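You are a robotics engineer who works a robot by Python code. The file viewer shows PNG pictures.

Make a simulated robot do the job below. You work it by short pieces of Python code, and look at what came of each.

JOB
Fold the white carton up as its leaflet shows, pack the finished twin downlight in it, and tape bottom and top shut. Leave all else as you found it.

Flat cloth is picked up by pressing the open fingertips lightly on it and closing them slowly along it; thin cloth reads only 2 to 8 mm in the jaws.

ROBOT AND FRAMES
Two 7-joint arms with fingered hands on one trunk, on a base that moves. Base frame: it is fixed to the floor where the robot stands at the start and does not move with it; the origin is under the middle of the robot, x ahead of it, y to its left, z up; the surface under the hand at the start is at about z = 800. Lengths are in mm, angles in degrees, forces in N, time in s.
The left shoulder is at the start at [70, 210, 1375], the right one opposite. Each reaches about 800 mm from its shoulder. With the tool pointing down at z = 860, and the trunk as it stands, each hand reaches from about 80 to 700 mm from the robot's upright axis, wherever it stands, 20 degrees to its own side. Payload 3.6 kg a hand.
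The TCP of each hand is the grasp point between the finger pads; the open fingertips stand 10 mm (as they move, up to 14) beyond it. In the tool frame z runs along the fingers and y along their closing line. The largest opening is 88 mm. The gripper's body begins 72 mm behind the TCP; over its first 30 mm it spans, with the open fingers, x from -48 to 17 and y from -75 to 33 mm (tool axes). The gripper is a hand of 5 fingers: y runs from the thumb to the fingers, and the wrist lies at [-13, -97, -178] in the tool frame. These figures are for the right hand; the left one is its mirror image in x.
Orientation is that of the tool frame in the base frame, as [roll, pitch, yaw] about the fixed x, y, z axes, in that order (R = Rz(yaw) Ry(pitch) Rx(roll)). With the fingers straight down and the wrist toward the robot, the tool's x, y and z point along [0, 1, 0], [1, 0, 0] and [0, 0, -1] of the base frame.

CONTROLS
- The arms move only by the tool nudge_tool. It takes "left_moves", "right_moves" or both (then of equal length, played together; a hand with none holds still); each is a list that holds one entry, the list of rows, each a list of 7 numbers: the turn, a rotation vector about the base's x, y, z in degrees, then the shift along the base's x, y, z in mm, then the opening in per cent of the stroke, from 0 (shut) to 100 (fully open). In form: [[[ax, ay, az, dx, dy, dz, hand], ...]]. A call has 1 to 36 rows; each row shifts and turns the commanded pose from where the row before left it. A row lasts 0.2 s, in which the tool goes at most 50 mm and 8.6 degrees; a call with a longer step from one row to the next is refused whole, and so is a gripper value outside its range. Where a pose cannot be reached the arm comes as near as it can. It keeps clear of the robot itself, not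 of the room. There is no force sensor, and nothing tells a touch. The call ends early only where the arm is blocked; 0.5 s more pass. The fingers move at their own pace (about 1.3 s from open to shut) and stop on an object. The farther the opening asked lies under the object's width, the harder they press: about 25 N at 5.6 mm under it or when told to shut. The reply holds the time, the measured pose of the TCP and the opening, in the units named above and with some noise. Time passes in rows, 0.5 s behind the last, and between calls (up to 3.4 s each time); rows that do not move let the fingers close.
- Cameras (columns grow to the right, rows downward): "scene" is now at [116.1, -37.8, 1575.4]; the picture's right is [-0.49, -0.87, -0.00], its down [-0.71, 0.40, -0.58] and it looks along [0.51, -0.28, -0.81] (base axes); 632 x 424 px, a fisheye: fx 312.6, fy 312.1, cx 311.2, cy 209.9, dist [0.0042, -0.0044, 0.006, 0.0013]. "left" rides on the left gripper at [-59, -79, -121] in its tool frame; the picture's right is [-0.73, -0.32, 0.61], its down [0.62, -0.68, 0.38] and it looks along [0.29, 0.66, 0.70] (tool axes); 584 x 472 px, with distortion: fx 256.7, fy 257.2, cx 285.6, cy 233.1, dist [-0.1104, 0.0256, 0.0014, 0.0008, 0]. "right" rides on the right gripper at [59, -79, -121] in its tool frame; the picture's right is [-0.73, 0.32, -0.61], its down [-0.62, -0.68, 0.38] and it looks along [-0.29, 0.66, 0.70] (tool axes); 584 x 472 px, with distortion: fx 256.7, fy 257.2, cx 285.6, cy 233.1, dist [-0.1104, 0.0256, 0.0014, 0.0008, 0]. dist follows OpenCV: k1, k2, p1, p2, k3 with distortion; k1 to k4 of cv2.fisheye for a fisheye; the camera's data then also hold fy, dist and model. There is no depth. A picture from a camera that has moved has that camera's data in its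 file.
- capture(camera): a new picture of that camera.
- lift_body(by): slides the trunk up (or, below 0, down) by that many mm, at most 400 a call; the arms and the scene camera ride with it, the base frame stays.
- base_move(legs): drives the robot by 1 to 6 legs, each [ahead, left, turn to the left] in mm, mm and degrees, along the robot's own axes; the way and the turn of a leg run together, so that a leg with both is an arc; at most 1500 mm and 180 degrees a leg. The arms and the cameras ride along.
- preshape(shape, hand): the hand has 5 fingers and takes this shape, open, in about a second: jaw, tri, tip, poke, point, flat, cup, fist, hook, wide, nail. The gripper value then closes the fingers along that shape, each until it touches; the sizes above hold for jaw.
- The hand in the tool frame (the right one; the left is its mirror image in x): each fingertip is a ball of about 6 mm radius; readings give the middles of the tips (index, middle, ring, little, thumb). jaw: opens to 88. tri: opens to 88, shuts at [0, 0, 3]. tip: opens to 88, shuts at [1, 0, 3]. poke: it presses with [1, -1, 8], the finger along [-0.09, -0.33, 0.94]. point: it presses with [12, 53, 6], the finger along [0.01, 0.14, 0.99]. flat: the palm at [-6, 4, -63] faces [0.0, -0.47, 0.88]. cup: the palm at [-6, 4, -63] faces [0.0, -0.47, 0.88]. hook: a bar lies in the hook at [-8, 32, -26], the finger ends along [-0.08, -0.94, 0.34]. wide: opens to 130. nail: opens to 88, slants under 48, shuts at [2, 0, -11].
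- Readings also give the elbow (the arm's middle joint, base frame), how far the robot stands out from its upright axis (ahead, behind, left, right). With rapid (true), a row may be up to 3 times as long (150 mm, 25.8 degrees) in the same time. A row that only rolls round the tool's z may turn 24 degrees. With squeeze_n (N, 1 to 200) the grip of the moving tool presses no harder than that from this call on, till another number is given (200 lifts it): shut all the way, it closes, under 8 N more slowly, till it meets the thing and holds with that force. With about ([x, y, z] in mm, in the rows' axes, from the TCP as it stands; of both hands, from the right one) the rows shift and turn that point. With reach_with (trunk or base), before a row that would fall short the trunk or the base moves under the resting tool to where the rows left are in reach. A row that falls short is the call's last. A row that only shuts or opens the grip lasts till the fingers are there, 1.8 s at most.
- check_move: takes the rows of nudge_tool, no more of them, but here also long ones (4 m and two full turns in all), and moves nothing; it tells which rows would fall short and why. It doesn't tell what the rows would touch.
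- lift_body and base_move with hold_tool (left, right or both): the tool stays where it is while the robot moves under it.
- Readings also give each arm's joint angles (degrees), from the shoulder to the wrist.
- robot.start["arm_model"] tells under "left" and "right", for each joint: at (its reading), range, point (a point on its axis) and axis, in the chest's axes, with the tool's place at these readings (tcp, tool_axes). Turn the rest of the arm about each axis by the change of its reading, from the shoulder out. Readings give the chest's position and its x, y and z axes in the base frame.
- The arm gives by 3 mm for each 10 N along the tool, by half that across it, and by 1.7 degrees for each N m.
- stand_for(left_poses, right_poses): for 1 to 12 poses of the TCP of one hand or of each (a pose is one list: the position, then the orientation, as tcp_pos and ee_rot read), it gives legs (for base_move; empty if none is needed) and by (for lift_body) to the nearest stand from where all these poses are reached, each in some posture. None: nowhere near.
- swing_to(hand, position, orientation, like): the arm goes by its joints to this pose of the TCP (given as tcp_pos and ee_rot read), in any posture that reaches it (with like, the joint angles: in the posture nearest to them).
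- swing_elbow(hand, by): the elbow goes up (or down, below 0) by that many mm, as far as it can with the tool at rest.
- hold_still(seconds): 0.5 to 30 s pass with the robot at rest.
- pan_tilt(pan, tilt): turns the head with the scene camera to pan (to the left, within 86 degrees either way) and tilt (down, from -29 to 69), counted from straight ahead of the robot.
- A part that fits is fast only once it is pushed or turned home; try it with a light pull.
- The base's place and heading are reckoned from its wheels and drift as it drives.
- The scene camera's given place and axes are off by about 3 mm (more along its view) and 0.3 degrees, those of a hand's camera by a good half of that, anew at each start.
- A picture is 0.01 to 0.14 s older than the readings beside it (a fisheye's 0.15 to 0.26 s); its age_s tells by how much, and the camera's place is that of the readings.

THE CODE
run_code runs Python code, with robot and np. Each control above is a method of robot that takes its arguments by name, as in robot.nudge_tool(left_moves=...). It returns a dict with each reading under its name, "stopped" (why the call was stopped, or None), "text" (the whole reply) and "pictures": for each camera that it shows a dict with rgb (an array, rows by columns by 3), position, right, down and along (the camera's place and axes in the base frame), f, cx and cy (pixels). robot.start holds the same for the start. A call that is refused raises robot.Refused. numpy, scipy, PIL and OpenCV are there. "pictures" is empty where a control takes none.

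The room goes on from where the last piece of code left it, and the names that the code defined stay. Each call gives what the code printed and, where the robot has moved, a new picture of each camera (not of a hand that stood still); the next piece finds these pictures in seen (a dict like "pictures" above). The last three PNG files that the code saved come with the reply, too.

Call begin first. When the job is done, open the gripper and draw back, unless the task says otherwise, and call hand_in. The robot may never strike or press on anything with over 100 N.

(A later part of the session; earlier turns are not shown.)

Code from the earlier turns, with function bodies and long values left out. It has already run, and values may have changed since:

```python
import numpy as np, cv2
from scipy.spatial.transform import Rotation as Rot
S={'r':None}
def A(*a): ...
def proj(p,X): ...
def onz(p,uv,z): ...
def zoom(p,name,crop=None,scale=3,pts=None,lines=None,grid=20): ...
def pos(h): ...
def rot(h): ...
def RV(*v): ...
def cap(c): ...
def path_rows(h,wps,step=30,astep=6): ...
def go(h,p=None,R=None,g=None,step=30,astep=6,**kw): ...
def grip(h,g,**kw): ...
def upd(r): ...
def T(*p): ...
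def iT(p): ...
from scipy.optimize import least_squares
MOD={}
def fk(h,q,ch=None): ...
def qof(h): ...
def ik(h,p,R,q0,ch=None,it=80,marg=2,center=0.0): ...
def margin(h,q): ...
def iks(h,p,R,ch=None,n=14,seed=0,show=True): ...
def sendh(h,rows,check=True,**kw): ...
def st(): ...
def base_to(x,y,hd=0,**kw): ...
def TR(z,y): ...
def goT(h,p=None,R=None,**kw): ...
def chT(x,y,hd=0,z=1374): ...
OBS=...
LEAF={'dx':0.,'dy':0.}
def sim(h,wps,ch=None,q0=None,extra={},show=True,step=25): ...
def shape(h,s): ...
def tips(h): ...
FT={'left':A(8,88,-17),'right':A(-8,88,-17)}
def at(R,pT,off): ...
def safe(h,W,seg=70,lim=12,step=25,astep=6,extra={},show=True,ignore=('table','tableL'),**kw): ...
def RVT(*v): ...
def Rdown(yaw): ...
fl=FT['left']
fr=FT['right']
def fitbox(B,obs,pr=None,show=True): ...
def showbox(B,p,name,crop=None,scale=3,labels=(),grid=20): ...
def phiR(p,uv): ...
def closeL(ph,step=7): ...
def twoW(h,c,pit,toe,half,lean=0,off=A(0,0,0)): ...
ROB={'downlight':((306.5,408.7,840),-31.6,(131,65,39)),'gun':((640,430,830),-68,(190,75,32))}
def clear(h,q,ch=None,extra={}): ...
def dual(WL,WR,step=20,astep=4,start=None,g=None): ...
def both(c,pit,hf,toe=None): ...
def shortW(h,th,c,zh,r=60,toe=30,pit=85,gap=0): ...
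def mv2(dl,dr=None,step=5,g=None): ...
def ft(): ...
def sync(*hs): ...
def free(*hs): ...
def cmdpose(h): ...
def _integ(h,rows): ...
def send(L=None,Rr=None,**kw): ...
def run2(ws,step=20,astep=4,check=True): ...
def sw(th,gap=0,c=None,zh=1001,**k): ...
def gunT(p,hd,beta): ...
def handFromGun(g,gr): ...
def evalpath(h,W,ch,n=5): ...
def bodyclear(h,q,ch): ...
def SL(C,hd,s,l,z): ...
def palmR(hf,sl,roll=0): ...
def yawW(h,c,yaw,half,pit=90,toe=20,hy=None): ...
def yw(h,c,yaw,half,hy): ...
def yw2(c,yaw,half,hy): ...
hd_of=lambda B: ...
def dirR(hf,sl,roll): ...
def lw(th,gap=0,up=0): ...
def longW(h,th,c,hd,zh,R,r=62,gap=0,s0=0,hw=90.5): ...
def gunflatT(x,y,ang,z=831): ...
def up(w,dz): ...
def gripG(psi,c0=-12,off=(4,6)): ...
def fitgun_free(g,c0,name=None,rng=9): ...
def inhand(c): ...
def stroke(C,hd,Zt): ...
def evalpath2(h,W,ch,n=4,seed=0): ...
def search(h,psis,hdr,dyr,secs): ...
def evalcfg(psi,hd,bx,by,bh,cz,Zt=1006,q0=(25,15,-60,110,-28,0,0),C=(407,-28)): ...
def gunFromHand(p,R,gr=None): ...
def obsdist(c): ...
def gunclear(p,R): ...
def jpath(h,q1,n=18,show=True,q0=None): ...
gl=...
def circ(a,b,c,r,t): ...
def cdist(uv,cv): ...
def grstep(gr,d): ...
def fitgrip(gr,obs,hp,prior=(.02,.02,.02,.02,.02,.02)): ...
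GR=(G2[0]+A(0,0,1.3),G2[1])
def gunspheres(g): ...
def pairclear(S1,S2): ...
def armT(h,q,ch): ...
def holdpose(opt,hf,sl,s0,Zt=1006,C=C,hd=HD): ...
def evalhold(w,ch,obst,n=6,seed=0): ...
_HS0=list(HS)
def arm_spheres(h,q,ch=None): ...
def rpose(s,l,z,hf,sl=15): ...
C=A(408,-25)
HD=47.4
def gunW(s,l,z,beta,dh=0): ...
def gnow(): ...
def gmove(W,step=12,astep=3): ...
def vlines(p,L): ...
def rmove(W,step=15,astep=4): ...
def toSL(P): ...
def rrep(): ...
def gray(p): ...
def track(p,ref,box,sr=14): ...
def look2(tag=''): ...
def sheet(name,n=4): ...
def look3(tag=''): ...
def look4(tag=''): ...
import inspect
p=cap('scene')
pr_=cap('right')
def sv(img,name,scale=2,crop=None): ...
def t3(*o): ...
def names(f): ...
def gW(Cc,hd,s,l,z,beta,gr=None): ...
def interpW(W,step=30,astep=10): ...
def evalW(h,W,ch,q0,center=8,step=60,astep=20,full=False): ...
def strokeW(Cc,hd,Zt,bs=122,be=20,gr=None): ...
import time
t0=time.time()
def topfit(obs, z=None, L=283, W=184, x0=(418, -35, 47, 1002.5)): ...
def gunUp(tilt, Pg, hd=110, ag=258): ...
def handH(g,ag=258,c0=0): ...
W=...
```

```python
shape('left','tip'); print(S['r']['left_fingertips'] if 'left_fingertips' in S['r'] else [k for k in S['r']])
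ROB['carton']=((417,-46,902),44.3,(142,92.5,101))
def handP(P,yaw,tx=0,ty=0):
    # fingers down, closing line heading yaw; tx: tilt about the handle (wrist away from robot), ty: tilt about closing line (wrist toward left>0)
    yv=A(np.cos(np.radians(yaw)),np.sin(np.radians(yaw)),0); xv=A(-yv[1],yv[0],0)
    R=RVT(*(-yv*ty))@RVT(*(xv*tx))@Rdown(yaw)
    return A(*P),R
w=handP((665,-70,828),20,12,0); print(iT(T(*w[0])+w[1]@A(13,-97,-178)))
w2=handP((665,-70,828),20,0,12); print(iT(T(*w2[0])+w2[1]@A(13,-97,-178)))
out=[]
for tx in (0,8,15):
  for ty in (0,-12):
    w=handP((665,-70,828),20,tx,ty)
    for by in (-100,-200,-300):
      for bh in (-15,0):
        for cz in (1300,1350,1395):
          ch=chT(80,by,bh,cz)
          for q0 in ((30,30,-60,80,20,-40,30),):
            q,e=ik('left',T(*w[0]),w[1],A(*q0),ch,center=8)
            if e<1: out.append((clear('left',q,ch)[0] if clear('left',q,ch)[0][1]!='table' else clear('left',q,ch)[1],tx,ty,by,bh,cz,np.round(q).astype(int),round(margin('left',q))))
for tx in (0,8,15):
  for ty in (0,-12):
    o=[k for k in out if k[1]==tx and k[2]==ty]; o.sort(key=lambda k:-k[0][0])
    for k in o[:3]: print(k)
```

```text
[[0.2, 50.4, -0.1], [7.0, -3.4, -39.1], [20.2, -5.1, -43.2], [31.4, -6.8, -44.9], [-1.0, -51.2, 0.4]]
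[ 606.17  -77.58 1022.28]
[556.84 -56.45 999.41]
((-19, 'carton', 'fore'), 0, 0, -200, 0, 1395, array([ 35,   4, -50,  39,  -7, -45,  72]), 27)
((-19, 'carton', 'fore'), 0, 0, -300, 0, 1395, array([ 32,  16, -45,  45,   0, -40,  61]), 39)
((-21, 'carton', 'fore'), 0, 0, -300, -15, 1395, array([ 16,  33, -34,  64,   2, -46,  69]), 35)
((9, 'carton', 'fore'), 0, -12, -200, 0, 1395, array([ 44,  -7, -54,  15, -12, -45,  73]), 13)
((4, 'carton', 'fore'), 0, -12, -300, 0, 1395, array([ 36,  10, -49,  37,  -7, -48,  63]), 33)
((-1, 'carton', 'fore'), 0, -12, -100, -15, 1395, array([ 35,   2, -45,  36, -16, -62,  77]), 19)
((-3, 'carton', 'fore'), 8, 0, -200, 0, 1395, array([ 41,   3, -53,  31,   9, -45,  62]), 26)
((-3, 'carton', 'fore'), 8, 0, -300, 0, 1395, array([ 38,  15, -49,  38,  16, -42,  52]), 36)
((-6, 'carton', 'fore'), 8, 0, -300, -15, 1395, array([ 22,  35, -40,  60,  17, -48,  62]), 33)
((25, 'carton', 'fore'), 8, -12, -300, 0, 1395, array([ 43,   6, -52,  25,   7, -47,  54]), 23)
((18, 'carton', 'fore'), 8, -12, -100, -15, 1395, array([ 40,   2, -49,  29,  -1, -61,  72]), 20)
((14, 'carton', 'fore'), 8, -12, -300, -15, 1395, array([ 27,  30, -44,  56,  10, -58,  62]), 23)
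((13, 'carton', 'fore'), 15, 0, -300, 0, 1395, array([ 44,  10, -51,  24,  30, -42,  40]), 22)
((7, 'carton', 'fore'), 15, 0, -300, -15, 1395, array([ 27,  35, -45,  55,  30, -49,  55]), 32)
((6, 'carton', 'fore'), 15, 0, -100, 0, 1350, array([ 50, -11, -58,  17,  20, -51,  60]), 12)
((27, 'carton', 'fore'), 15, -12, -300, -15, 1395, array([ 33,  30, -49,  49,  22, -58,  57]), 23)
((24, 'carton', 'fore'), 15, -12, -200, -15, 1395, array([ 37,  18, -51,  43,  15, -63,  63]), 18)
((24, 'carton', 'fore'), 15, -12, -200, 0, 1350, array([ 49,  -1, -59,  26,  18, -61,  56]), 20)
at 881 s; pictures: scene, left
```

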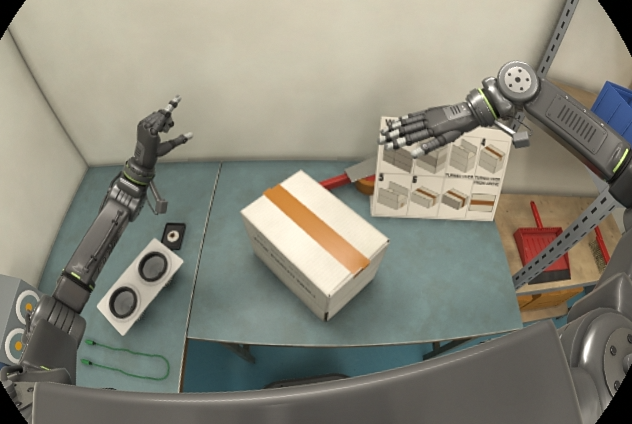

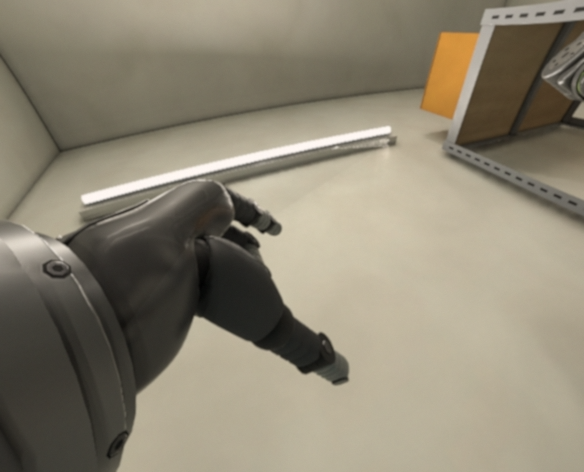

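```python
print(_HS0)
def cartW(tx=12,ty=-12):
    return [handP((667,-68,960),20,tx,ty),handP((667,-68,828),20,tx,ty),handP((665,-40,870),18,tx,ty),handP((660,60,930),12,tx,ty),handP((645,280,1000),5,5,-25),handP((637,420,1090),15,0,-30),handP((690,260,1010),20,0,-20),handP((725,185,832),20,0,-10)]
for cfg in ((60,-10,30,1330),(60,-10,30,1280),(75,-10,20,1330),(70,-10,40,1300)):
    ch=chT(*cfg); print(cfg)
    for r in evalW('right',cartW(),ch,(30,45,-50,85,25,-45,48),full=True,step=400,astep=40): print('  ',np.round(r[0]).astype(int),round(r[1],1),round(r[2]),round(r[3]),[k for k in clear('right',r[0],ch) if k[1] not in('table','wall')][:2])
print(S['r']['text'][-900:])
```

```text
[((-13, -97, -178), 48), ((-13, -70, -140), 40), ((-13, -45, -105), 36), ((-13, -15, -75), 32), ((-13, 15, -55), 28), ((59, -79, -121), 20), ((30, -75, -130), 12)]
(60, -10, 30, 1330)
   [ 34  67 -52  95  64 -50  38] 0.0 31 295 [(93, 'carton', 'cam'), (96, 'leaf', 'hand')]
   [ 29  53 -57  73  61 -35  29] 0.0 46 263 [(29, 'carton', 'cam'), (58, 'leaf', 'hand')]
   [ 32  55 -56  82  55 -42  41] 0.0 39 271 [(10, 'carton', 'cam'), (96, 'leaf', 'hand')]
   [ 42  46 -59  88  44 -58  60] 0.0 23 251 [(43, 'carton', 'hand'), (171, 'leaf', 'fore')]
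   [ 54  18 -62  73  28 -61  84] 0.0 20 191 [(102, 'carton', 'upper'), (189, 'tableL', 'tip')]
   [ 70  -4 -64  42  36 -50  73] 0.0 19 180 [(177, 'carton', 'upper'), (281, 'tableL', 'tip')]
   [ 61  22 -67  66  41 -51  63] 0.0 30 212 [(132, 'carton', 'upper'), (209, 'tableL', 'tip')]
   [ 54   7 -70  19  49 -24  37] 0.0 17 161 [(26, 'carton', 'fore'), (70, 'tableL', 'tip')]
(60, -10, 30, 1280)
   [ 39  71 -52 100  67 -55  40] 0.0 26 300 [(93, 'carton', 'cam'), (96, 'leaf', 'hand')]
   [ 32  60 -58  83  61 -40  35] 0.0 41 284 [(29, 'carton', 'cam'), (58, 'leaf', 'hand')]
   [ 36  61 -58  90  57 -47  45] 0.0 34 282 [(10, 'carton', 'cam'), (92, 'leaf', 'fore')]
   [ 49  51 -63  94  49 -63  63] 0.0 18 262 [(43, 'carton', 'hand'), (159, 'leaf', 'fore')]
   [ 62  22 -68  78  35 -65  88] 0.0 16 214 [(89, 'carton', 'upper'), (189, 'tableL', 'tip')]
   [ 77  -2 -69  46  43 -54  76] 0.0 21 191 [(157, 'carton', 'upper'), (281, 'tableL', 'tip')]
   [ 69  25 -74  71  47 -54  67] 0.0 27 229 [(119, 'carton', 'upper'), (205, 'leaf', 'upper')]
   [ 56  20 -77  46  41 -36  56] 0.0 43 195 [(12, 'carton', 'fore'), (70, 'tableL', 'tip')]
(75, -10, 20, 1330)
   [ 46  54 -62  91  61 -54  37] 0.0 27 271 [(93, 'carton', 'cam'), (96, 'leaf', 'hand')]
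   [ 39  42 -66  68  60 -38  27] 0.0 43 233 [(29, 'carton', 'cam'), (58, 'leaf', 'hand')]
   [ 42  43 -65  77  54 -45  39] 0.0 36 240 [(10, 'carton', 'cam'), (96, 'leaf', 'hand')]
   [ 50  34 -68  81  45 -59  59] 0.0 22 224 [(43, 'carton', 'hand'), (173, 'leaf', 'fore')]
   [ 59   4 -69  62  30 -57  82] 0.0 24 170 [(116, 'carton', 'upper'), (189, 'tableL', 'tip')]
   [ 77 -21 -82  23  55 -39  70] 11.8 2 158 [(209, 'carton', 'upper'), (283, 'tableL', 'tip')]
   [ 71   8 -86  54  51 -43  65] 0.0 31 196 [(150, 'carton', 'fore'), (209, 'tableL', 'tip')]
   [  58   -3 -112   18   76  -19   48] 35.5 16 145 [(5, 'carton', 'fore'), (84, 'tableL', 'tip')]
(70, -10, 40, 1300)
   [ 13  89 -41 106  69 -37  49] 0.0 38 319 [(93, 'carton', 'cam'), (96, 'leaf', 'hand')]
   [ 11  70 -47  88  59 -30  44] 0.0 51 305 [(29, 'carton', 'cam'), (58, 'leaf', 'hand')]
   [ 13  73 -44  96  54 -38  54] 0.0 43 301 [(10, 'carton', 'cam'), (93, 'leaf', 'fore')]
   [ 29  63 -46 102  46 -60  68] 0.0 21 272 [(43, 'carton', 'hand'), (157, 'leaf', 'fore')]
   [ 49  34 -55  90  28 -70  89] 0.0 11 225 [(75, 'carton', 'upper'), (185, 'leaf', 'upper')]
   [ 67  15 -61  67  33 -63  83] 0.0 18 210 [(133, 'carton', 'upper'), (281, 'tableL', 'tip')]
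   [ 58  40 -65  84  40 -58  73] 0.0 23 252 [(121, 'carton', 'upper'), (180, 'leaf', 'upper')]
   [ 47  35 -70  60  32 -38  67] 0.0 43 222 [(15, 'carton', 'fore'), (70, 'tableL', 'tip')]
t: [88.1, -7.1, 37.1]
left_opening: 82.0
left_shape: tip
left_fingertips: [[0.2, 50.4, -0.1], [7.0, -3.4, -39.1], [20.2, -5.1, -43.2], [31.4, -6.8, -44.9], [-1.0, -51.2, 0.4]]
left_joint angles: [33.0, 39.2, -40.6, 76.5, 16.7, 53.7, 34.4]
left_elbow: [173.3, 328.1, 1182.0]
right_tcp_pos: [354.3, -334.5, 1211.6]
right_ee_rot: [172.0, -0.1, 166.8]
right_opening: 0.1
right_shape: flat
right_fingertips: [[9.3, 83.0, -22.5], [-8.9, 89.6, -15.5], [-27.5, 82.4, -20.7], [-45.7, 63.2, -29.7], [34.0, 47.5, -40.1]]
right_joint angles: [88.5, 74.8, -89.2, 104.4, 127.7, -63.6, -61.1]
right_elbow: [61.6, -552.3, 1373.8]
trunk travel left (down, up): [-916.0, 24.0]
robot x, y, heading: [-79.1, -44.5, -4.5]
stands out: [619.0, 267.0, 465.0, 563.0]
chest position: [-76.1, -43.2, 1379.7]
chest axes: [[0.9969, -0.0786, -0.0027], [0.0786, 0.9969, 0.0004], [0.0027, -0.0006, 1.0]]
head pan, tilt: [-7.9, 55.0]
at 881 s; pictures: none, as the robot has not moved
```

```python
C=A(417,-46);HD=44.3
print(fr,fl,FT)
W=[rpose(0,-50,1120,110,20),rpose(0,-50,1025,110,20)]
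sim('right',W+[rpose(0,-50,998,110,20),rpose(27,23,998,110,20)])
rmove([(0,-50,1120,110,20),(0,-50,1022,110,20)])
print(tips('right')); st()
```

```text
[ -8.  88. -17.] [  8.  88. -17.] {'left': array([  8.,  88., -17.]), 'right': array([ -8.,  88., -17.])}
[ 473 -164 1091] q [ 77  48 -92  76 131 -68 -87] err 0.0 m 13 elb [ 287 -425 1326] clr (107, 'carton', 'tip')
[ 473 -164  996] q [ 67  41 -92  63 131 -64 -98] err 0.0 m 15 elb [ 290 -396 1279] clr (12, 'carton', 'tip')
[ 473 -164  969] q [  64   38  -92   58  132  -64 -102] err 0.0 m 17 elb [ 291 -384 1265] clr (-15, 'carton', 'tip')
[442 -93 969] q [ 65  36 -95  69 128 -54 -91] err 0.0 m 20 elb [ 296 -371 1263] clr (-15, 'carton', 'tip')
Rtips [[-18.3, -48.7, 1025.7], [1.4, -49.4, 1019.7], [15.1, -64.2, 1023.7], [23.3, -90.2, 1029.9], [-56.3, -72.8, 1038.2]] [ 67  42 -93  64 132 -63 -98] armclr 215
[[ 437.93  -93.63 1025.74]
 [ 452.46  -80.36 1019.69]
 [ 472.64  -81.42 1023.74]
 [ 496.68  -94.29 1029.85]
 [ 427.56 -137.42 1038.18]]
left T [ 502.1  197.4 1238. ] z [ 0.77 -0.64  0.03] y [-0.1  -0.07  0.99] open 81.9 tip q [ 33  39 -41  77  17  54  34] elbT [  92.  363. 1179.]
right T [ 473.4 -164.7  991.6] z [-0.05  0.13 -0.99] y [-0.34  0.93  0.14] open 0.1 flat q [ 67  42 -93  64 132 -63 -98] elbT [ 290. -398. 1277.]
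baseT [-66.53 -61.74] hd 9.0 chest z 1378.8 t 887.6
at 888 s; pictures: scene, right
```

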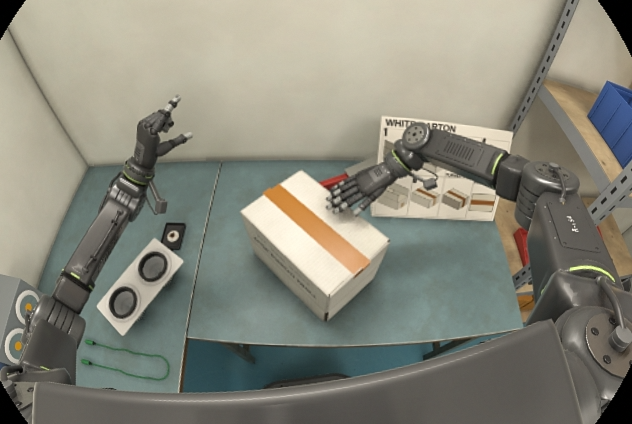

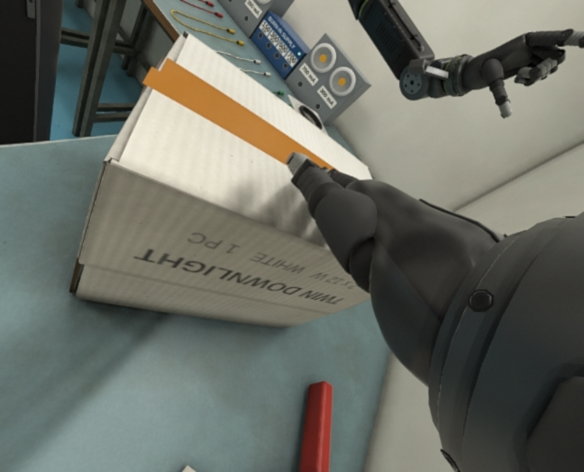

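```python
sync('right')
rmove([(0,-50,1003,110,20)],step=6)
rmove([(9,-26,1003,110,20)],step=5)
print(tips('right'))
p=cap('scene'); zoom(p,'a.png',crop=(210,140,430,340),scale=4,grid=20)
```

```text
Rtips [[-18.7, -47.8, 1010.3], [1.2, -47.4, 1008.0], [15.3, -64.3, 1008.9], [22.9, -89.3, 1014.9], [-56.8, -71.9, 1022.4]] [  65   40  -92   61  132  -63 -101] armclr 223
Rtips [[-9.6, -25.3, 1012.0], [9.1, -27.5, 1006.7], [23.2, -41.0, 1011.1], [31.6, -67.1, 1016.5], [-48.0, -49.2, 1023.7]] [ 64  40 -92  65 131 -60 -98] armclr 204
[[ 427.79  -70.81 1011.99]
 [ 442.76  -59.33 1006.68]
 [ 462.28  -59.14 1011.11]
 [ 486.5   -71.95 1016.52]
 [ 417.02 -114.71 1023.67]]
at 894 s; pictures: scene, right, a.png
```

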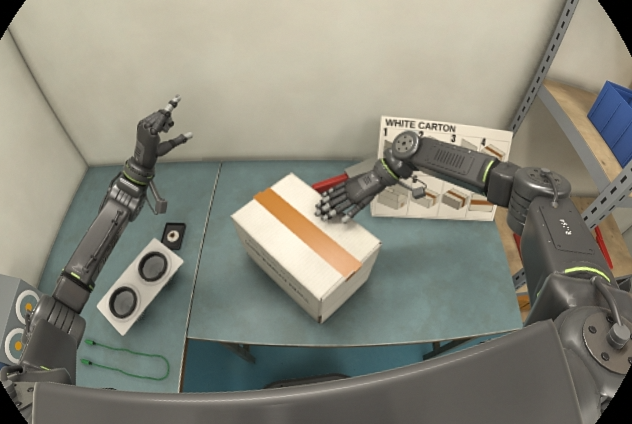

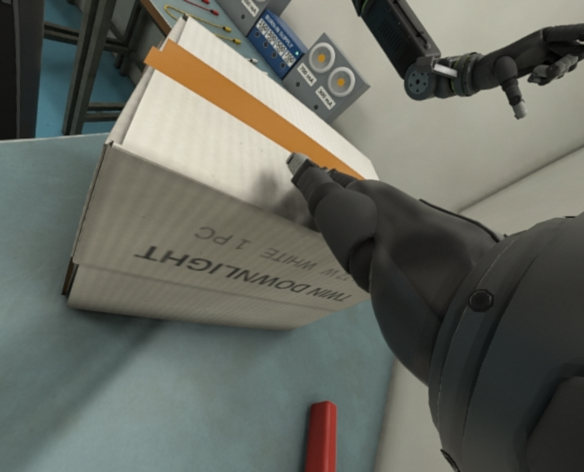

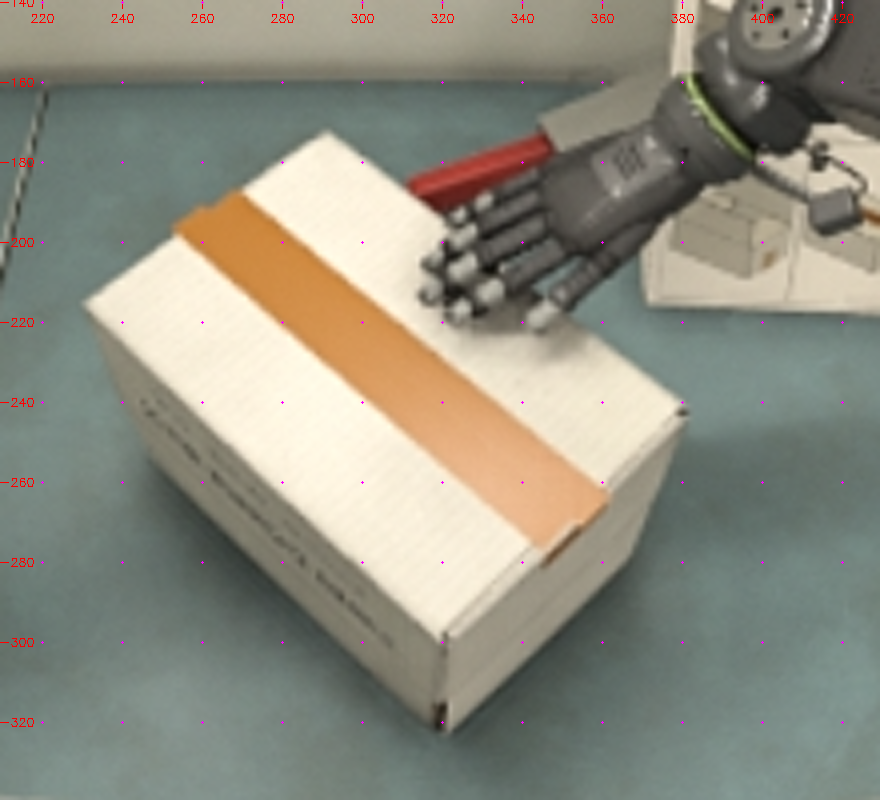

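```python
rmove([(27,28,1004,110,20)],step=6)
rmove([(27,28,1030,110,20)],step=6)
rmove([(27,10,1150,110,20)]); free('right')
p=cap('scene'); pr_=cap('right'); zoom(p,'a.png',crop=(190,140,410,350),scale=4,grid=20)
```

```text
Rtips [[9.3, 28.5, 1012.0], [29.8, 26.3, 1007.1], [41.4, 13.4, 1009.4], [50.6, -13.2, 1016.5], [-29.1, 4.5, 1023.7]] [ 65  37 -95  73 128 -52 -90] armclr 165
Rtips [[10.1, 30.3, 1035.5], [29.9, 29.8, 1030.7], [42.3, 15.3, 1032.8], [51.6, -11.2, 1040.2], [-28.0, 6.4, 1048.0]] [ 68  39 -96  77 126 -53 -85] armclr 149
Rtips [[10.2, 12.0, 1154.6], [30.0, 11.6, 1149.7], [42.4, -2.9, 1151.8], [51.7, -29.4, 1159.2], [-27.9, -12.0, 1167.0]] [ 81  45 -94  86 128 -61 -75] armclr 125
at 905 s; pictures: scene, right, a.png
```

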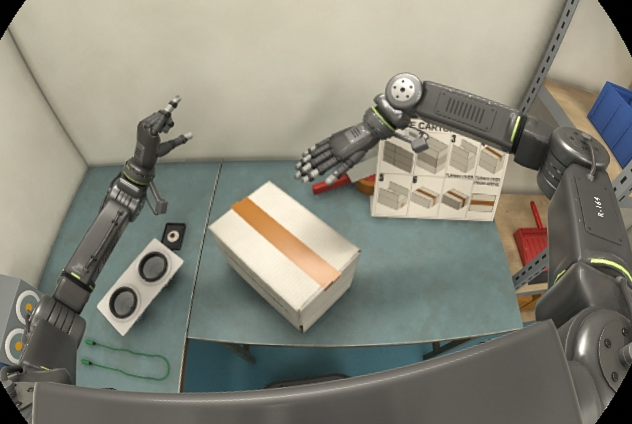

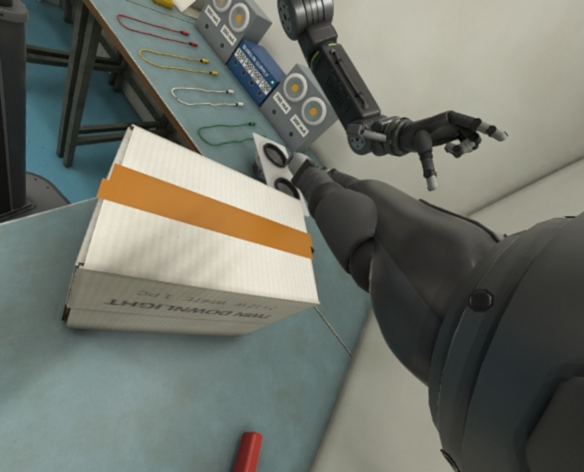

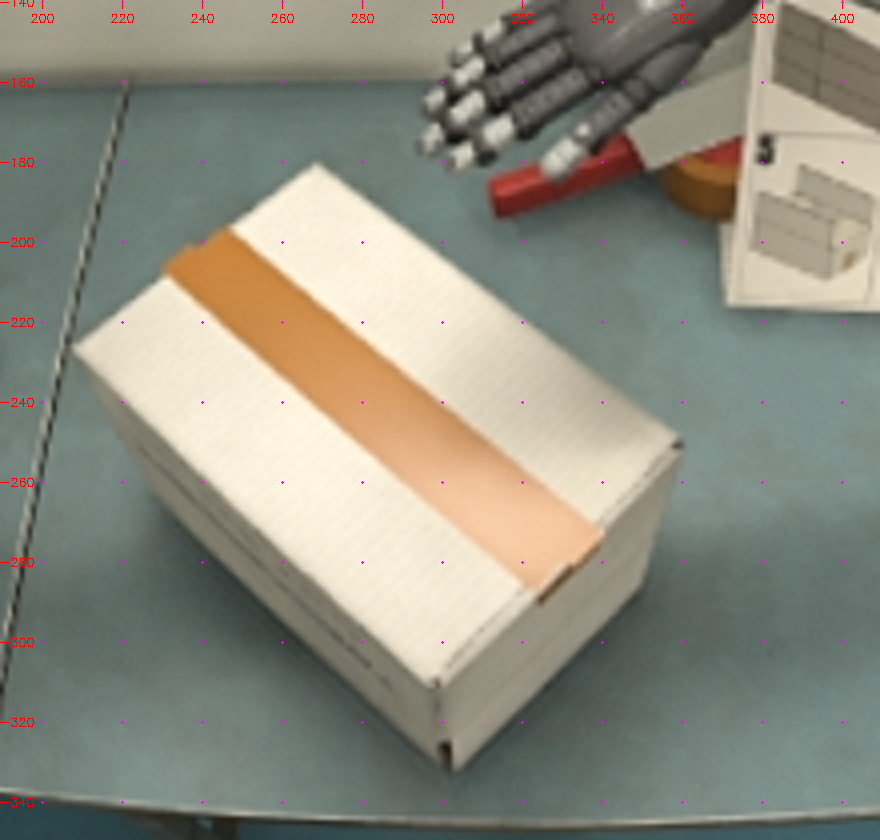

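```python
c1=topfit([(p,[(299,310.5),(207.5,226.5),(269,180),(360,249.5)])],z=998,x0=(385,25,45,1000))
c2=topfit([(pr_,[(131,126),None,(319,303),(78,266)])],z=1002.5,x0=(385,25,45,1000))
C=A(c1[0]-4,c1[1]-1);HD=c1[2];ROB['carton']=((C[0],C[1],902),HD,(142,92.5,101))
print(t3((p,(312.5,186)),(pr_,(253,433))))
def cartL(tx=5,ty=0):
    return [handP((667,-68,960),20,tx,ty),handP((667,-68,828),20,tx,ty),handP((665,-40,870),18,tx,ty),handP((660,60,930),12,tx,ty),handP((645,200,1000),5,5,-10)]
for cfg in ((80,-250,0,1370),(80,-150,0,1370),(70,-150,-15,1370),(70,-50,-15,1370)):
    ch=chT(*cfg); print('L',cfg)
    for r in evalW('left',cartL(),ch,(30,30,-60,80,20,-40,30),full=True,step=400,astep=40): print('  ',np.round(r[0]).astype(int),round(r[1],1),round(r[2]),round(r[3]),[k for k in clear('left',r[0],ch) if k[1] not in('table','wall')][:2])
for cfg in ((70,-10,30,1330),):
    ch=chT(*cfg); print('R',cfg)
    for r in evalW('right',cartW(5,0),ch,(30,45,-50,85,25,-45,48),full=True,step=400,astep=40): print('  ',np.round(r[0]).astype(int),round(r[1],1),round(r[2]),round(r[3]),[k for k in clear('right',r[0],ch) if k[1] not in('table','wall')][:2])
```

```text
top [388.7  22.2  48.4 998. ] res [ 0.1  1.2  1.7 -0.5 -1.2 -0.4 -0.6 -0.3  0. ]
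top [ 381.5   19.4   47.2 1000.7] res [-2.  -2.   2.   2.   1.1 -0.6 -1.8]
(array([660.88, -45.45, 827.53]), array([9.23, 9.23]))
L (80, -250, 0, 1370)
   [ 46  30 -63  80  24 -72  69] 0.0 9 210 [(106, 'leaf', 'cam'), (112, 'carton', 'fore')]
   [ 41  18 -66  50  17 -49  70] 0.0 32 159 [(25, 'carton', 'fore'), (68, 'leaf', 'cam')]
   [ 42  27 -65  64  21 -54  66] 0.0 27 191 [(43, 'carton', 'fore'), (105, 'leaf', 'cam')]
   [ 44  45 -64  75  36 -51  51] 0.0 30 251 [(46, 'carton', 'hand'), (218, 'leaf', 'cam')]
   [ 49  60 -65  77  49 -50  28] 0.0 31 295 [(107, 'carton', 'cam'), (236, 'tableL', 'hand')]
L (80, -150, 0, 1370)
   [ 52  17 -72  73  23 -76  77] 0.0 5 183 [(106, 'leaf', 'cam'), (113, 'carton', 'fore')]
   [ 46   4 -74  38  16 -51  78] 0.0 27 129 [(27, 'carton', 'fore'), (68, 'leaf', 'cam')]
   [ 46  15 -73  59  19 -59  76] 0.0 22 162 [(43, 'carton', 'fore'), (105, 'leaf', 'cam')]
   [ 48  36 -72  78  29 -59  65] 0.0 22 229 [(46, 'carton', 'hand'), (218, 'leaf', 'cam')]
   [ 55  55 -74  88  40 -59  46] 0.0 22 285 [(107, 'carton', 'cam'), (236, 'tableL', 'hand')]
L (70, -150, -15, 1370)
   [ 58  41 -85  88  33 -73  95] 0.0 8 244 [(106, 'leaf', 'cam'), (127, 'carton', 'hand')]
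   [ 47  28 -85  60  24 -56  95] 0.0 25 197 [(32, 'carton', 'fore'), (68, 'leaf', 'cam')]
   [ 47  37 -82  74  25 -60  92] 0.0 21 229 [(51, 'carton', 'fore'), (105, 'leaf', 'cam')]
   [ 48  58 -79  90  32 -54  80] 0.0 27 275 [(46, 'carton', 'hand'), (218, 'leaf', 'cam')]
   [ 50  78 -78  97  42 -51  58] 0.0 30 317 [(107, 'carton', 'cam'), (236, 'tableL', 'hand')]
L (70, -50, -15, 1370)
   [ 69  24 -99  76  41 -73 103] 0.0 8 225 [(106, 'leaf', 'cam'), (127, 'carton', 'hand')]
   [ 52  10 -94  43  31 -55  98] 0.0 26 159 [(35, 'carton', 'fore'), (68, 'leaf', 'cam')]
   [ 54  22 -90  64  28 -63  97] 0.0 18 196 [(52, 'carton', 'fore'), (105, 'leaf', 'cam')]
   [ 56  45 -89  88  31 -63  90] 0.0 18 249 [(46, 'carton', 'hand'), (218, 'leaf', 'cam')]
   [ 61  68 -88 102  37 -63  70] 0.0 18 288 [(107, 'carton', 'cam'), (236, 'tableL', 'hand')]
R (70, -10, 30, 1330)
   [ 32  67 -53 105  40 -56  54] 0.0 25 275 [(106, 'carton', 'cam'), (119, 'leaf', 'hand')]
   [ 26  54 -58  84  28 -41  56] 0.0 40 254 [(74, 'carton', 'cam'), (97, 'leaf', 'hand')]
   [ 29  54 -57  91  28 -51  59] 0.0 30 251 [(53, 'carton', 'cam'), (130, 'leaf', 'fore')]
   [ 42  44 -63  94  27 -70  69] 0.0 11 231 [(54, 'carton', 'cam'), (186, 'leaf', 'fore')]
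   [ 53  18 -61  75  26 -63  85] 0.0 18 188 [(107, 'carton', 'upper'), (189, 'tableL', 'tip')]
   [ 69  -3 -64  46  34 -52  75] 0.0 20 180 [(170, 'carton', 'upper'), (281, 'tableL', 'tip')]
   [ 60  23 -67  69  39 -52  65] 0.0 29 212 [(132, 'carton', 'fore'), (209, 'tableL', 'tip')]
   [ 52  12 -72  30  40 -28  49] 0.0 28 167 [(17, 'carton', 'fore'), (70, 'tableL', 'tip')]
at 905 s; pictures: none, as the robot has not moved
```

```python
Rr0=rot('right')
W=[(A(300,-330,1170),Rr0)]
sim('right',W)
goT('right',W[0][0],W[0][1])
w=handP((480,230,1090),20,0,0)
q1,e=ik('left',T(*w[0]),w[1],A(45,45,-75,95,30,-60,70),center=8); print(np.round(q1),e,margin('left',q1))
Wj=jpath('left',q1,n=10); print(type(Wj),len(Wj),Wj[0])
```

```text
[ 300 -330 1170] q [ 84  95 -93 115 132 -77 -89] err 0.0 m 4 elb [  88 -556 1378] clr (142, 'carton', 'tip')
[ 78.  45. -94.  99.  43. -67.  77.] 8.961160720890778e-08 14.276418914243393
[ 560  147 1211] [ 47  41 -57  83  25  18  47] arm (162, 'carton', 'fore') gun (95, 'wall', 'h2')
[ 562  141 1149] [ 60  43 -73  90  32 -19  60] arm (173, 'carton', 'hand') gun (89, 'carton', 'roll')
[ 508  199 1097] [ 74  45 -89  97  40 -55  73] arm (147, 'carton', 'hand') gun (48, 'carton', 'roll')
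<class 'list'> 10 (array([ 555.15,   49.32, 1233.91]), array([[ 0.81,  0.06,  0.59],
       [ 0.59, -0.1 , -0.8 ],
       [ 0.01,  0.99, -0.11]]))
at 910 s; pictures: scene, right
```

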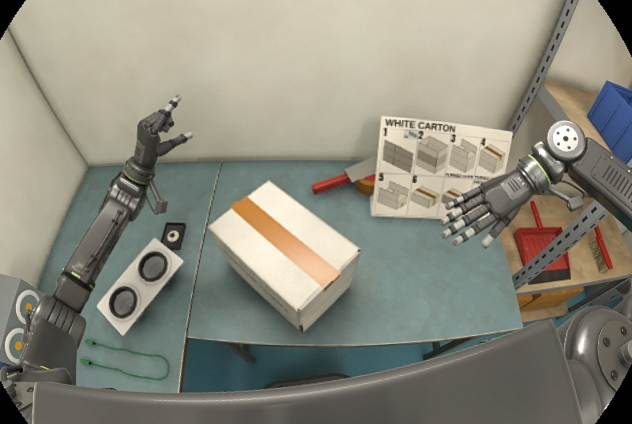

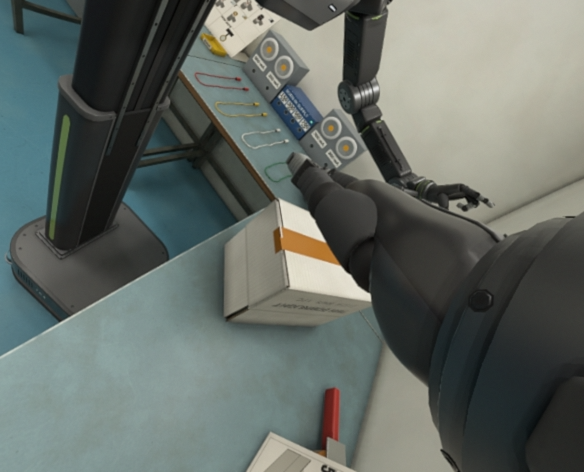

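```python
sendh('left',path_rows('left',Wj))
ch=chT(75,-50,-12,1379)
print('after move L',clear('left',qof('left'),ch)[:3]); print('R',clear('right',qof('right'),ch)[:3])
base_to(75,-50,-12); upd(robot.pan_tilt(pan=10,tilt=52)); st()
```

```text
after move L [(83, 'wall', 'hand'), (174, 'carton', 'hand'), (254, 'leaf', 'cam')]
R [(86, 'post', 'hand'), (116, 'shelf', 'hand'), (273, 'carton', 'tip')]
left T [ 690.2   18.7 1090.8] z [ 0.01  0.   -1.  ] y [ 1.   -0.02  0.01] open 81.9 tip q [ 69  46 -82 100  39 -72  72] elbT [ 448.  288. 1297.]
right T [ 318.  -435.5 1169.8] z [ 0.01  0.14 -0.99] y [0.03 0.99 0.14] open 0.1 flat q [ 80  95 -89 116 132 -76 -89] elbT [  34. -572. 1380.]
baseT [ 77.21 -51.29] hd -12.2 chest z 1379.0 t 923.0
at 923 s; pictures: scene, right, left
```

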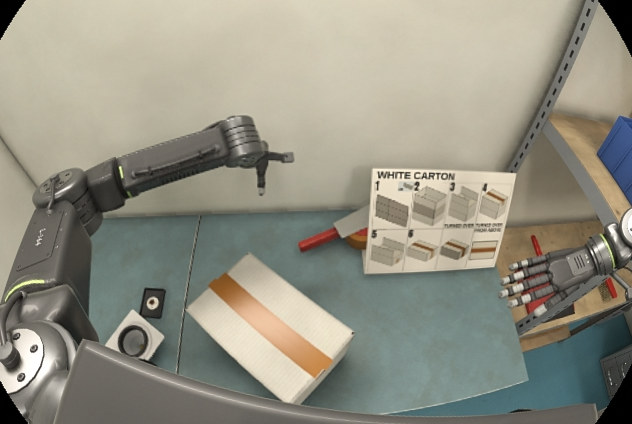

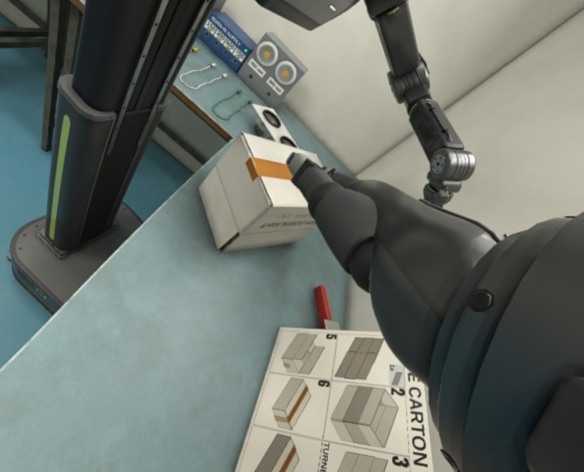

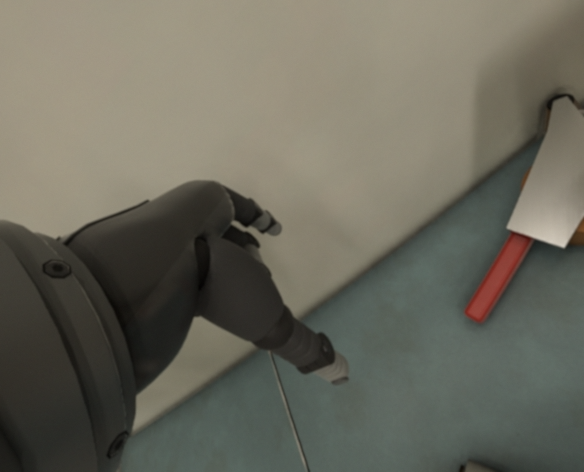

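```python
g1=cap('left')
W=[handP((672,-40,1000),12,5,0),handP((667,-66,900),20,5,0)]
sim('left',W)
for w in W: goT('left',w[0],w[1],g=60)
g2=cap('left'); st()
zoom(g1,'a.png',crop=(444,80,584,340),scale=4,grid=20); zoom(g2,'b.png',crop=(284,130,584,400),scale=4,grid=20)
```

```text
[ 672  -40 1000] q [ 62  29 -84  85  34 -76  87] err 0.0 m 5 elb [ 461  210 1248] clr (83, 'wall', 'hand')
[667 -66 900] q [ 54  16 -86  62  27 -69  96] err 0.0 m 6 elb [ 443  145 1203] clr (80, 'carton', 'fore')
left T [665.9 -65.8 898.9] z [-0.08 -0.03 -1.  ] y [ 0.94  0.34 -0.08] open 54.5 tip q [ 55  17 -89  64  28 -68  98] elbT [ 444.  152. 1210.]
right T [ 317.8 -435.4 1169.9] z [ 0.01  0.14 -0.99] y [0.03 0.99 0.14] open 0.1 flat q [ 80  95 -89 116 132 -76 -89] elbT [  34. -572. 1380.]
baseT [ 77.21 -51.29] hd -12.2 chest z 1379.3 t 929.5
at 929 s; pictures: scene, left, a.png, b.png
```

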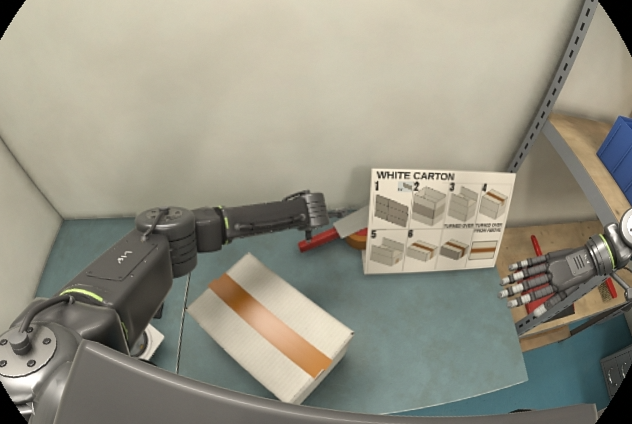

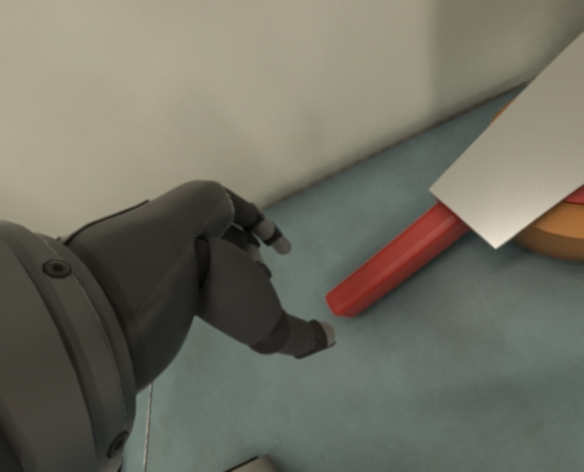

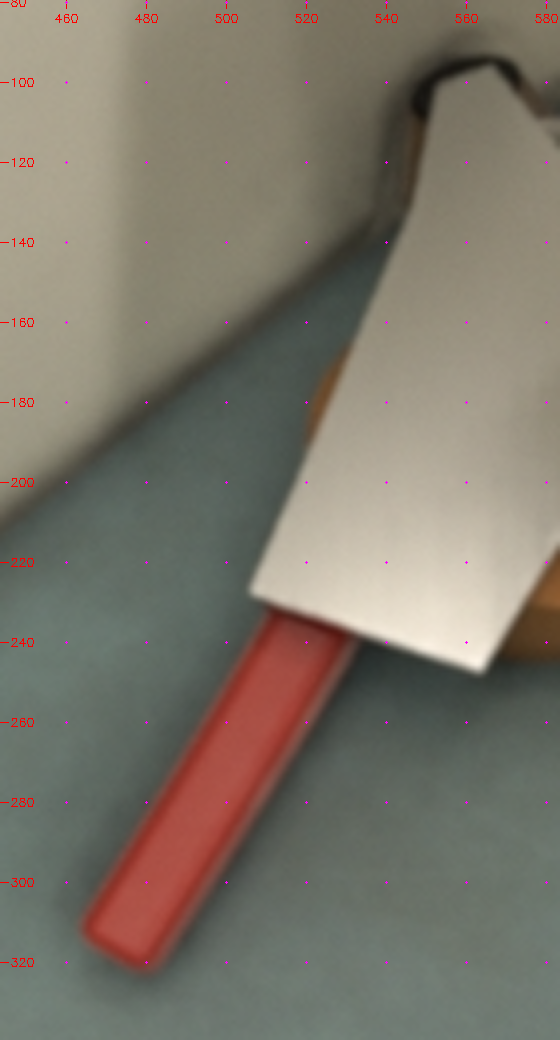

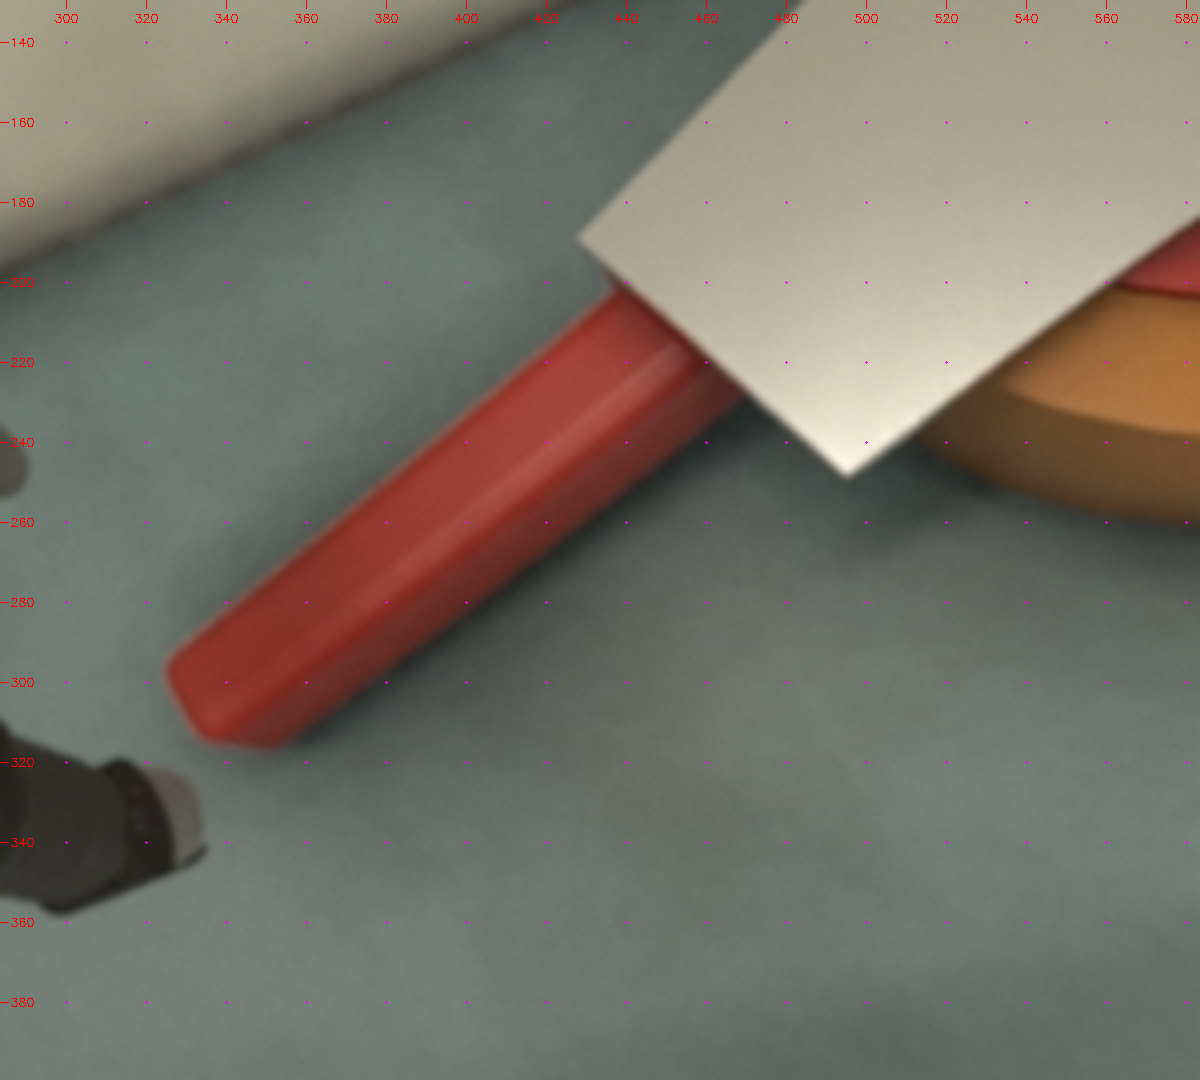

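```python
P1=t3((g1,(506,228)),(g2,(427.5,189)));P2=t3((g1,(564.5,247.5)),(g2,(495.3,248.7)))
H1=t3((g1,(464.5,312)),(g2,(325,296)));H2=t3((g1,(481,322)),(g2,(335,314)))
print(P1,P2,H1,H2,sep='\n')
he=(H1[0]+H2[0])/2
r1=iT(onz(g1,(511,233),he[2]+9));r2=iT(onz(g1,(530,239),he[2]+9)); print(r1,r2)
d=he-(r1+r2)/2; print(np.degrees(np.arctan2(d[1],d[0])),np.linalg.norm(d))
d=P2[0]-P1[0]; print(np.degrees(np.arctan2(d[1],d[0]))%360-90,np.linalg.norm(d))
for z in (800,804,808): print(iT(onz(g2,(353,316.5),z)))
print('roller top',iT(onz(g1,(559,106),862)))
print(tips('left'))
```

```text
(array([ 714.91, -152.09,  857.88]), array([0.29, 0.29]))
(array([ 662.94, -171.77,  860.39]), array([0.19, 0.19]))
(array([669.88, -51.69, 834.67]), array([0.18, 0.18]))
(array([652.16, -58.61, 836.86]), array([1.51, 1.51]))
[ 710.29 -155.05  844.76] [ 692.25 -162.98  844.76]
111.18416776425828 111.75802922125082
110.74434985787596 55.63026616751718
[654.19 -59.2  800.  ]
[653.62 -60.69 804.  ]
[653.05 -62.18 808.  ]
roller top [ 793.6  -310.12  862.  ]
[[695.59 -54.79 892.68]
 [663.44 -59.39 938.05]
 [656.86 -46.25 945.24]
 [653.26 -38.42 951.14]
 [635.38 -77.13 898.76]]
at 929 s; pictures: none, as the robot has not moved
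```

```python
W=[handP((667.8,-73,860),21,4,0),handP((667.8,-73,825),21,4,0)]
sim('left',W)
goT('left',*W[0],step=15); goT('left',*W[1],step=10)
g3=cap('left'); print(tips('left')); st()
zoom(g3,'a.png',crop=(220,170,420,400),scale=5,grid=20)
```

```text
[668 -73 860] q [ 52   9 -89  49  26 -62  98] err 0.0 m 16 elb [ 432  110 1191] clr (55, 'carton', 'fore')
[668 -73 825] q [ 50   2 -90  34  26 -53  96] err 0.0 m 23 elb [ 415   75 1180] clr (34, 'carton', 'fore')
[[698.5  -61.48 819.71]
 [666.   -66.9  864.74]
 [659.04 -53.94 871.88]
 [655.21 -46.21 877.75]
 [638.75 -85.19 825.12]]
left T [669.  -73.2 825.6] z [-0.07 -0.03 -1.  ] y [ 0.93  0.36 -0.07] open 54.5 tip q [ 49   3 -88  34  24 -53  96] elbT [ 414.   78. 1180.]
right T [ 317.8 -435.7 1169.8] z [ 0.01  0.14 -0.99] y [0.03 0.99 0.14] open 0.1 flat q [ 80  95 -89 116 132 -76 -89] elbT [  34. -572. 1380.]
baseT [ 77.21 -51.29] hd -12.2 chest z 1380.1 t 932.0
at 932 s; pictures: scene, left, a.png
```

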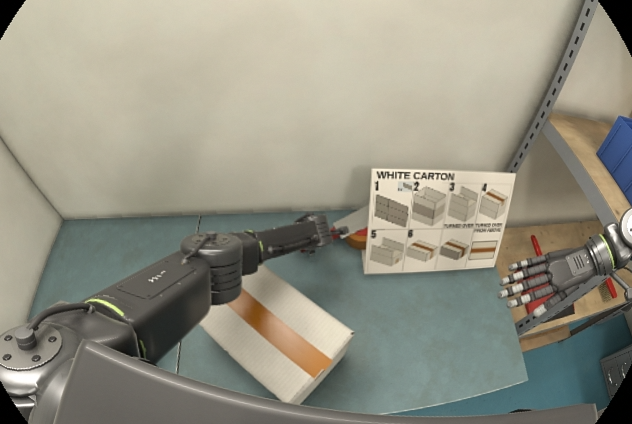

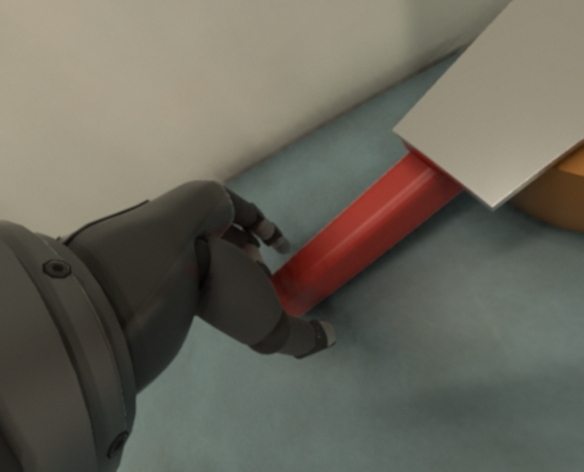

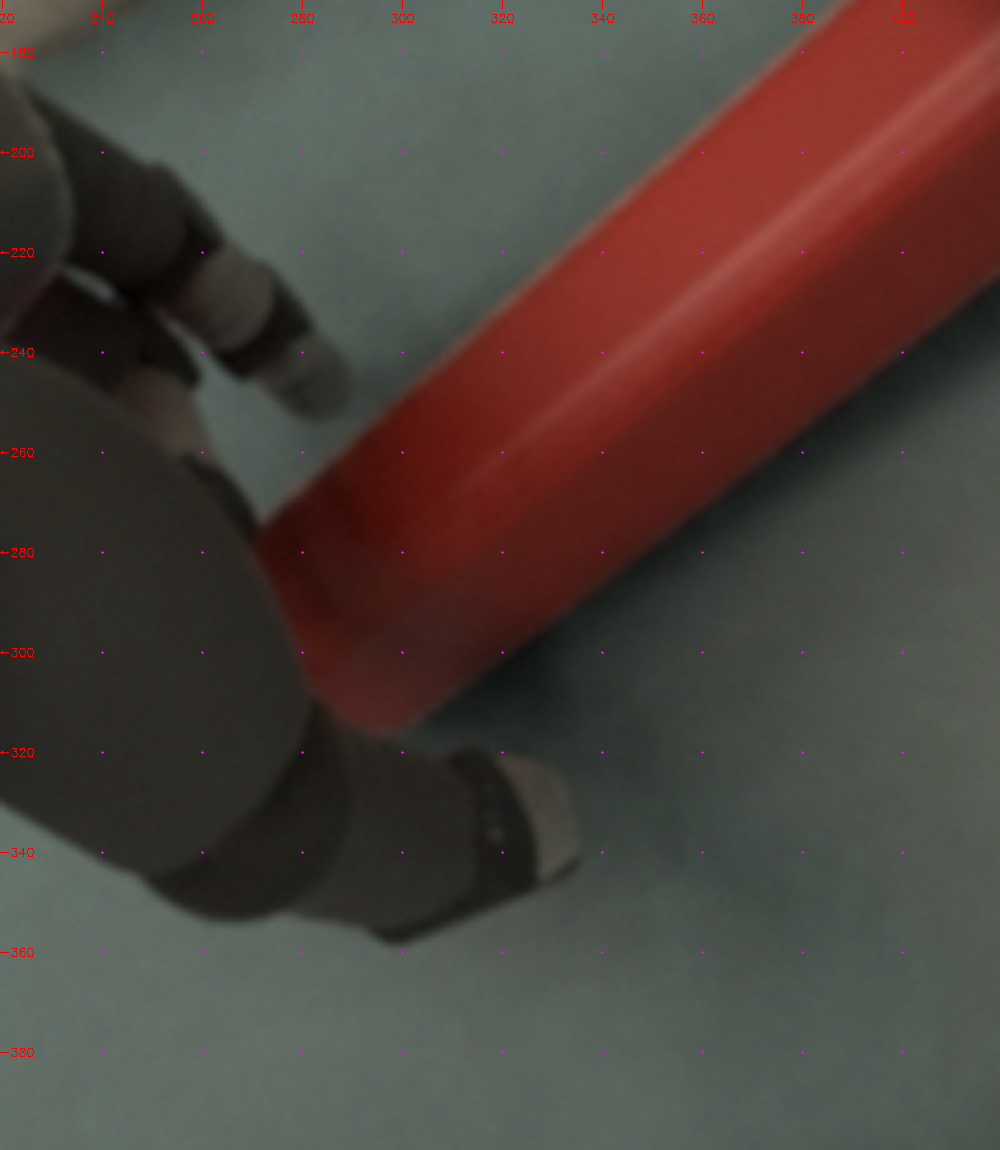

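```python
sync('left')
goT('left',*handP((667.8,-73.5,824),21,4,0),step=10)
grip('left',0); upd(robot.hold_still(seconds=1.0)); print(S['r']['left_opening'],tips('left'))
g4=cap('left')
goT('left',*handP((667,-68,858),21,4,0),step=8)
g5=cap('left'); print(S['r']['left_opening'],tips('left'))
zoom(g4,'a.png',crop=(220,170,420,400),scale=4,grid=20);zoom(g5,'b.png',crop=(220,170,420,400),scale=4,grid=20)
```

```text
13.3 [[677.86 -69.01 818.92]
 [665.12 -66.37 872.3 ]
 [657.94 -55.19 876.46]
 [654.55 -45.23 882.23]
 [652.22 -79.5  821.47]]
13.0 [[678.74 -64.13 854.88]
 [666.07 -61.39 907.55]
 [660.13 -50.08 912.99]
 [656.18 -40.04 917.05]
 [652.48 -75.18 856.27]]
at 938 s; pictures: scene, left, a.png, b.png
```

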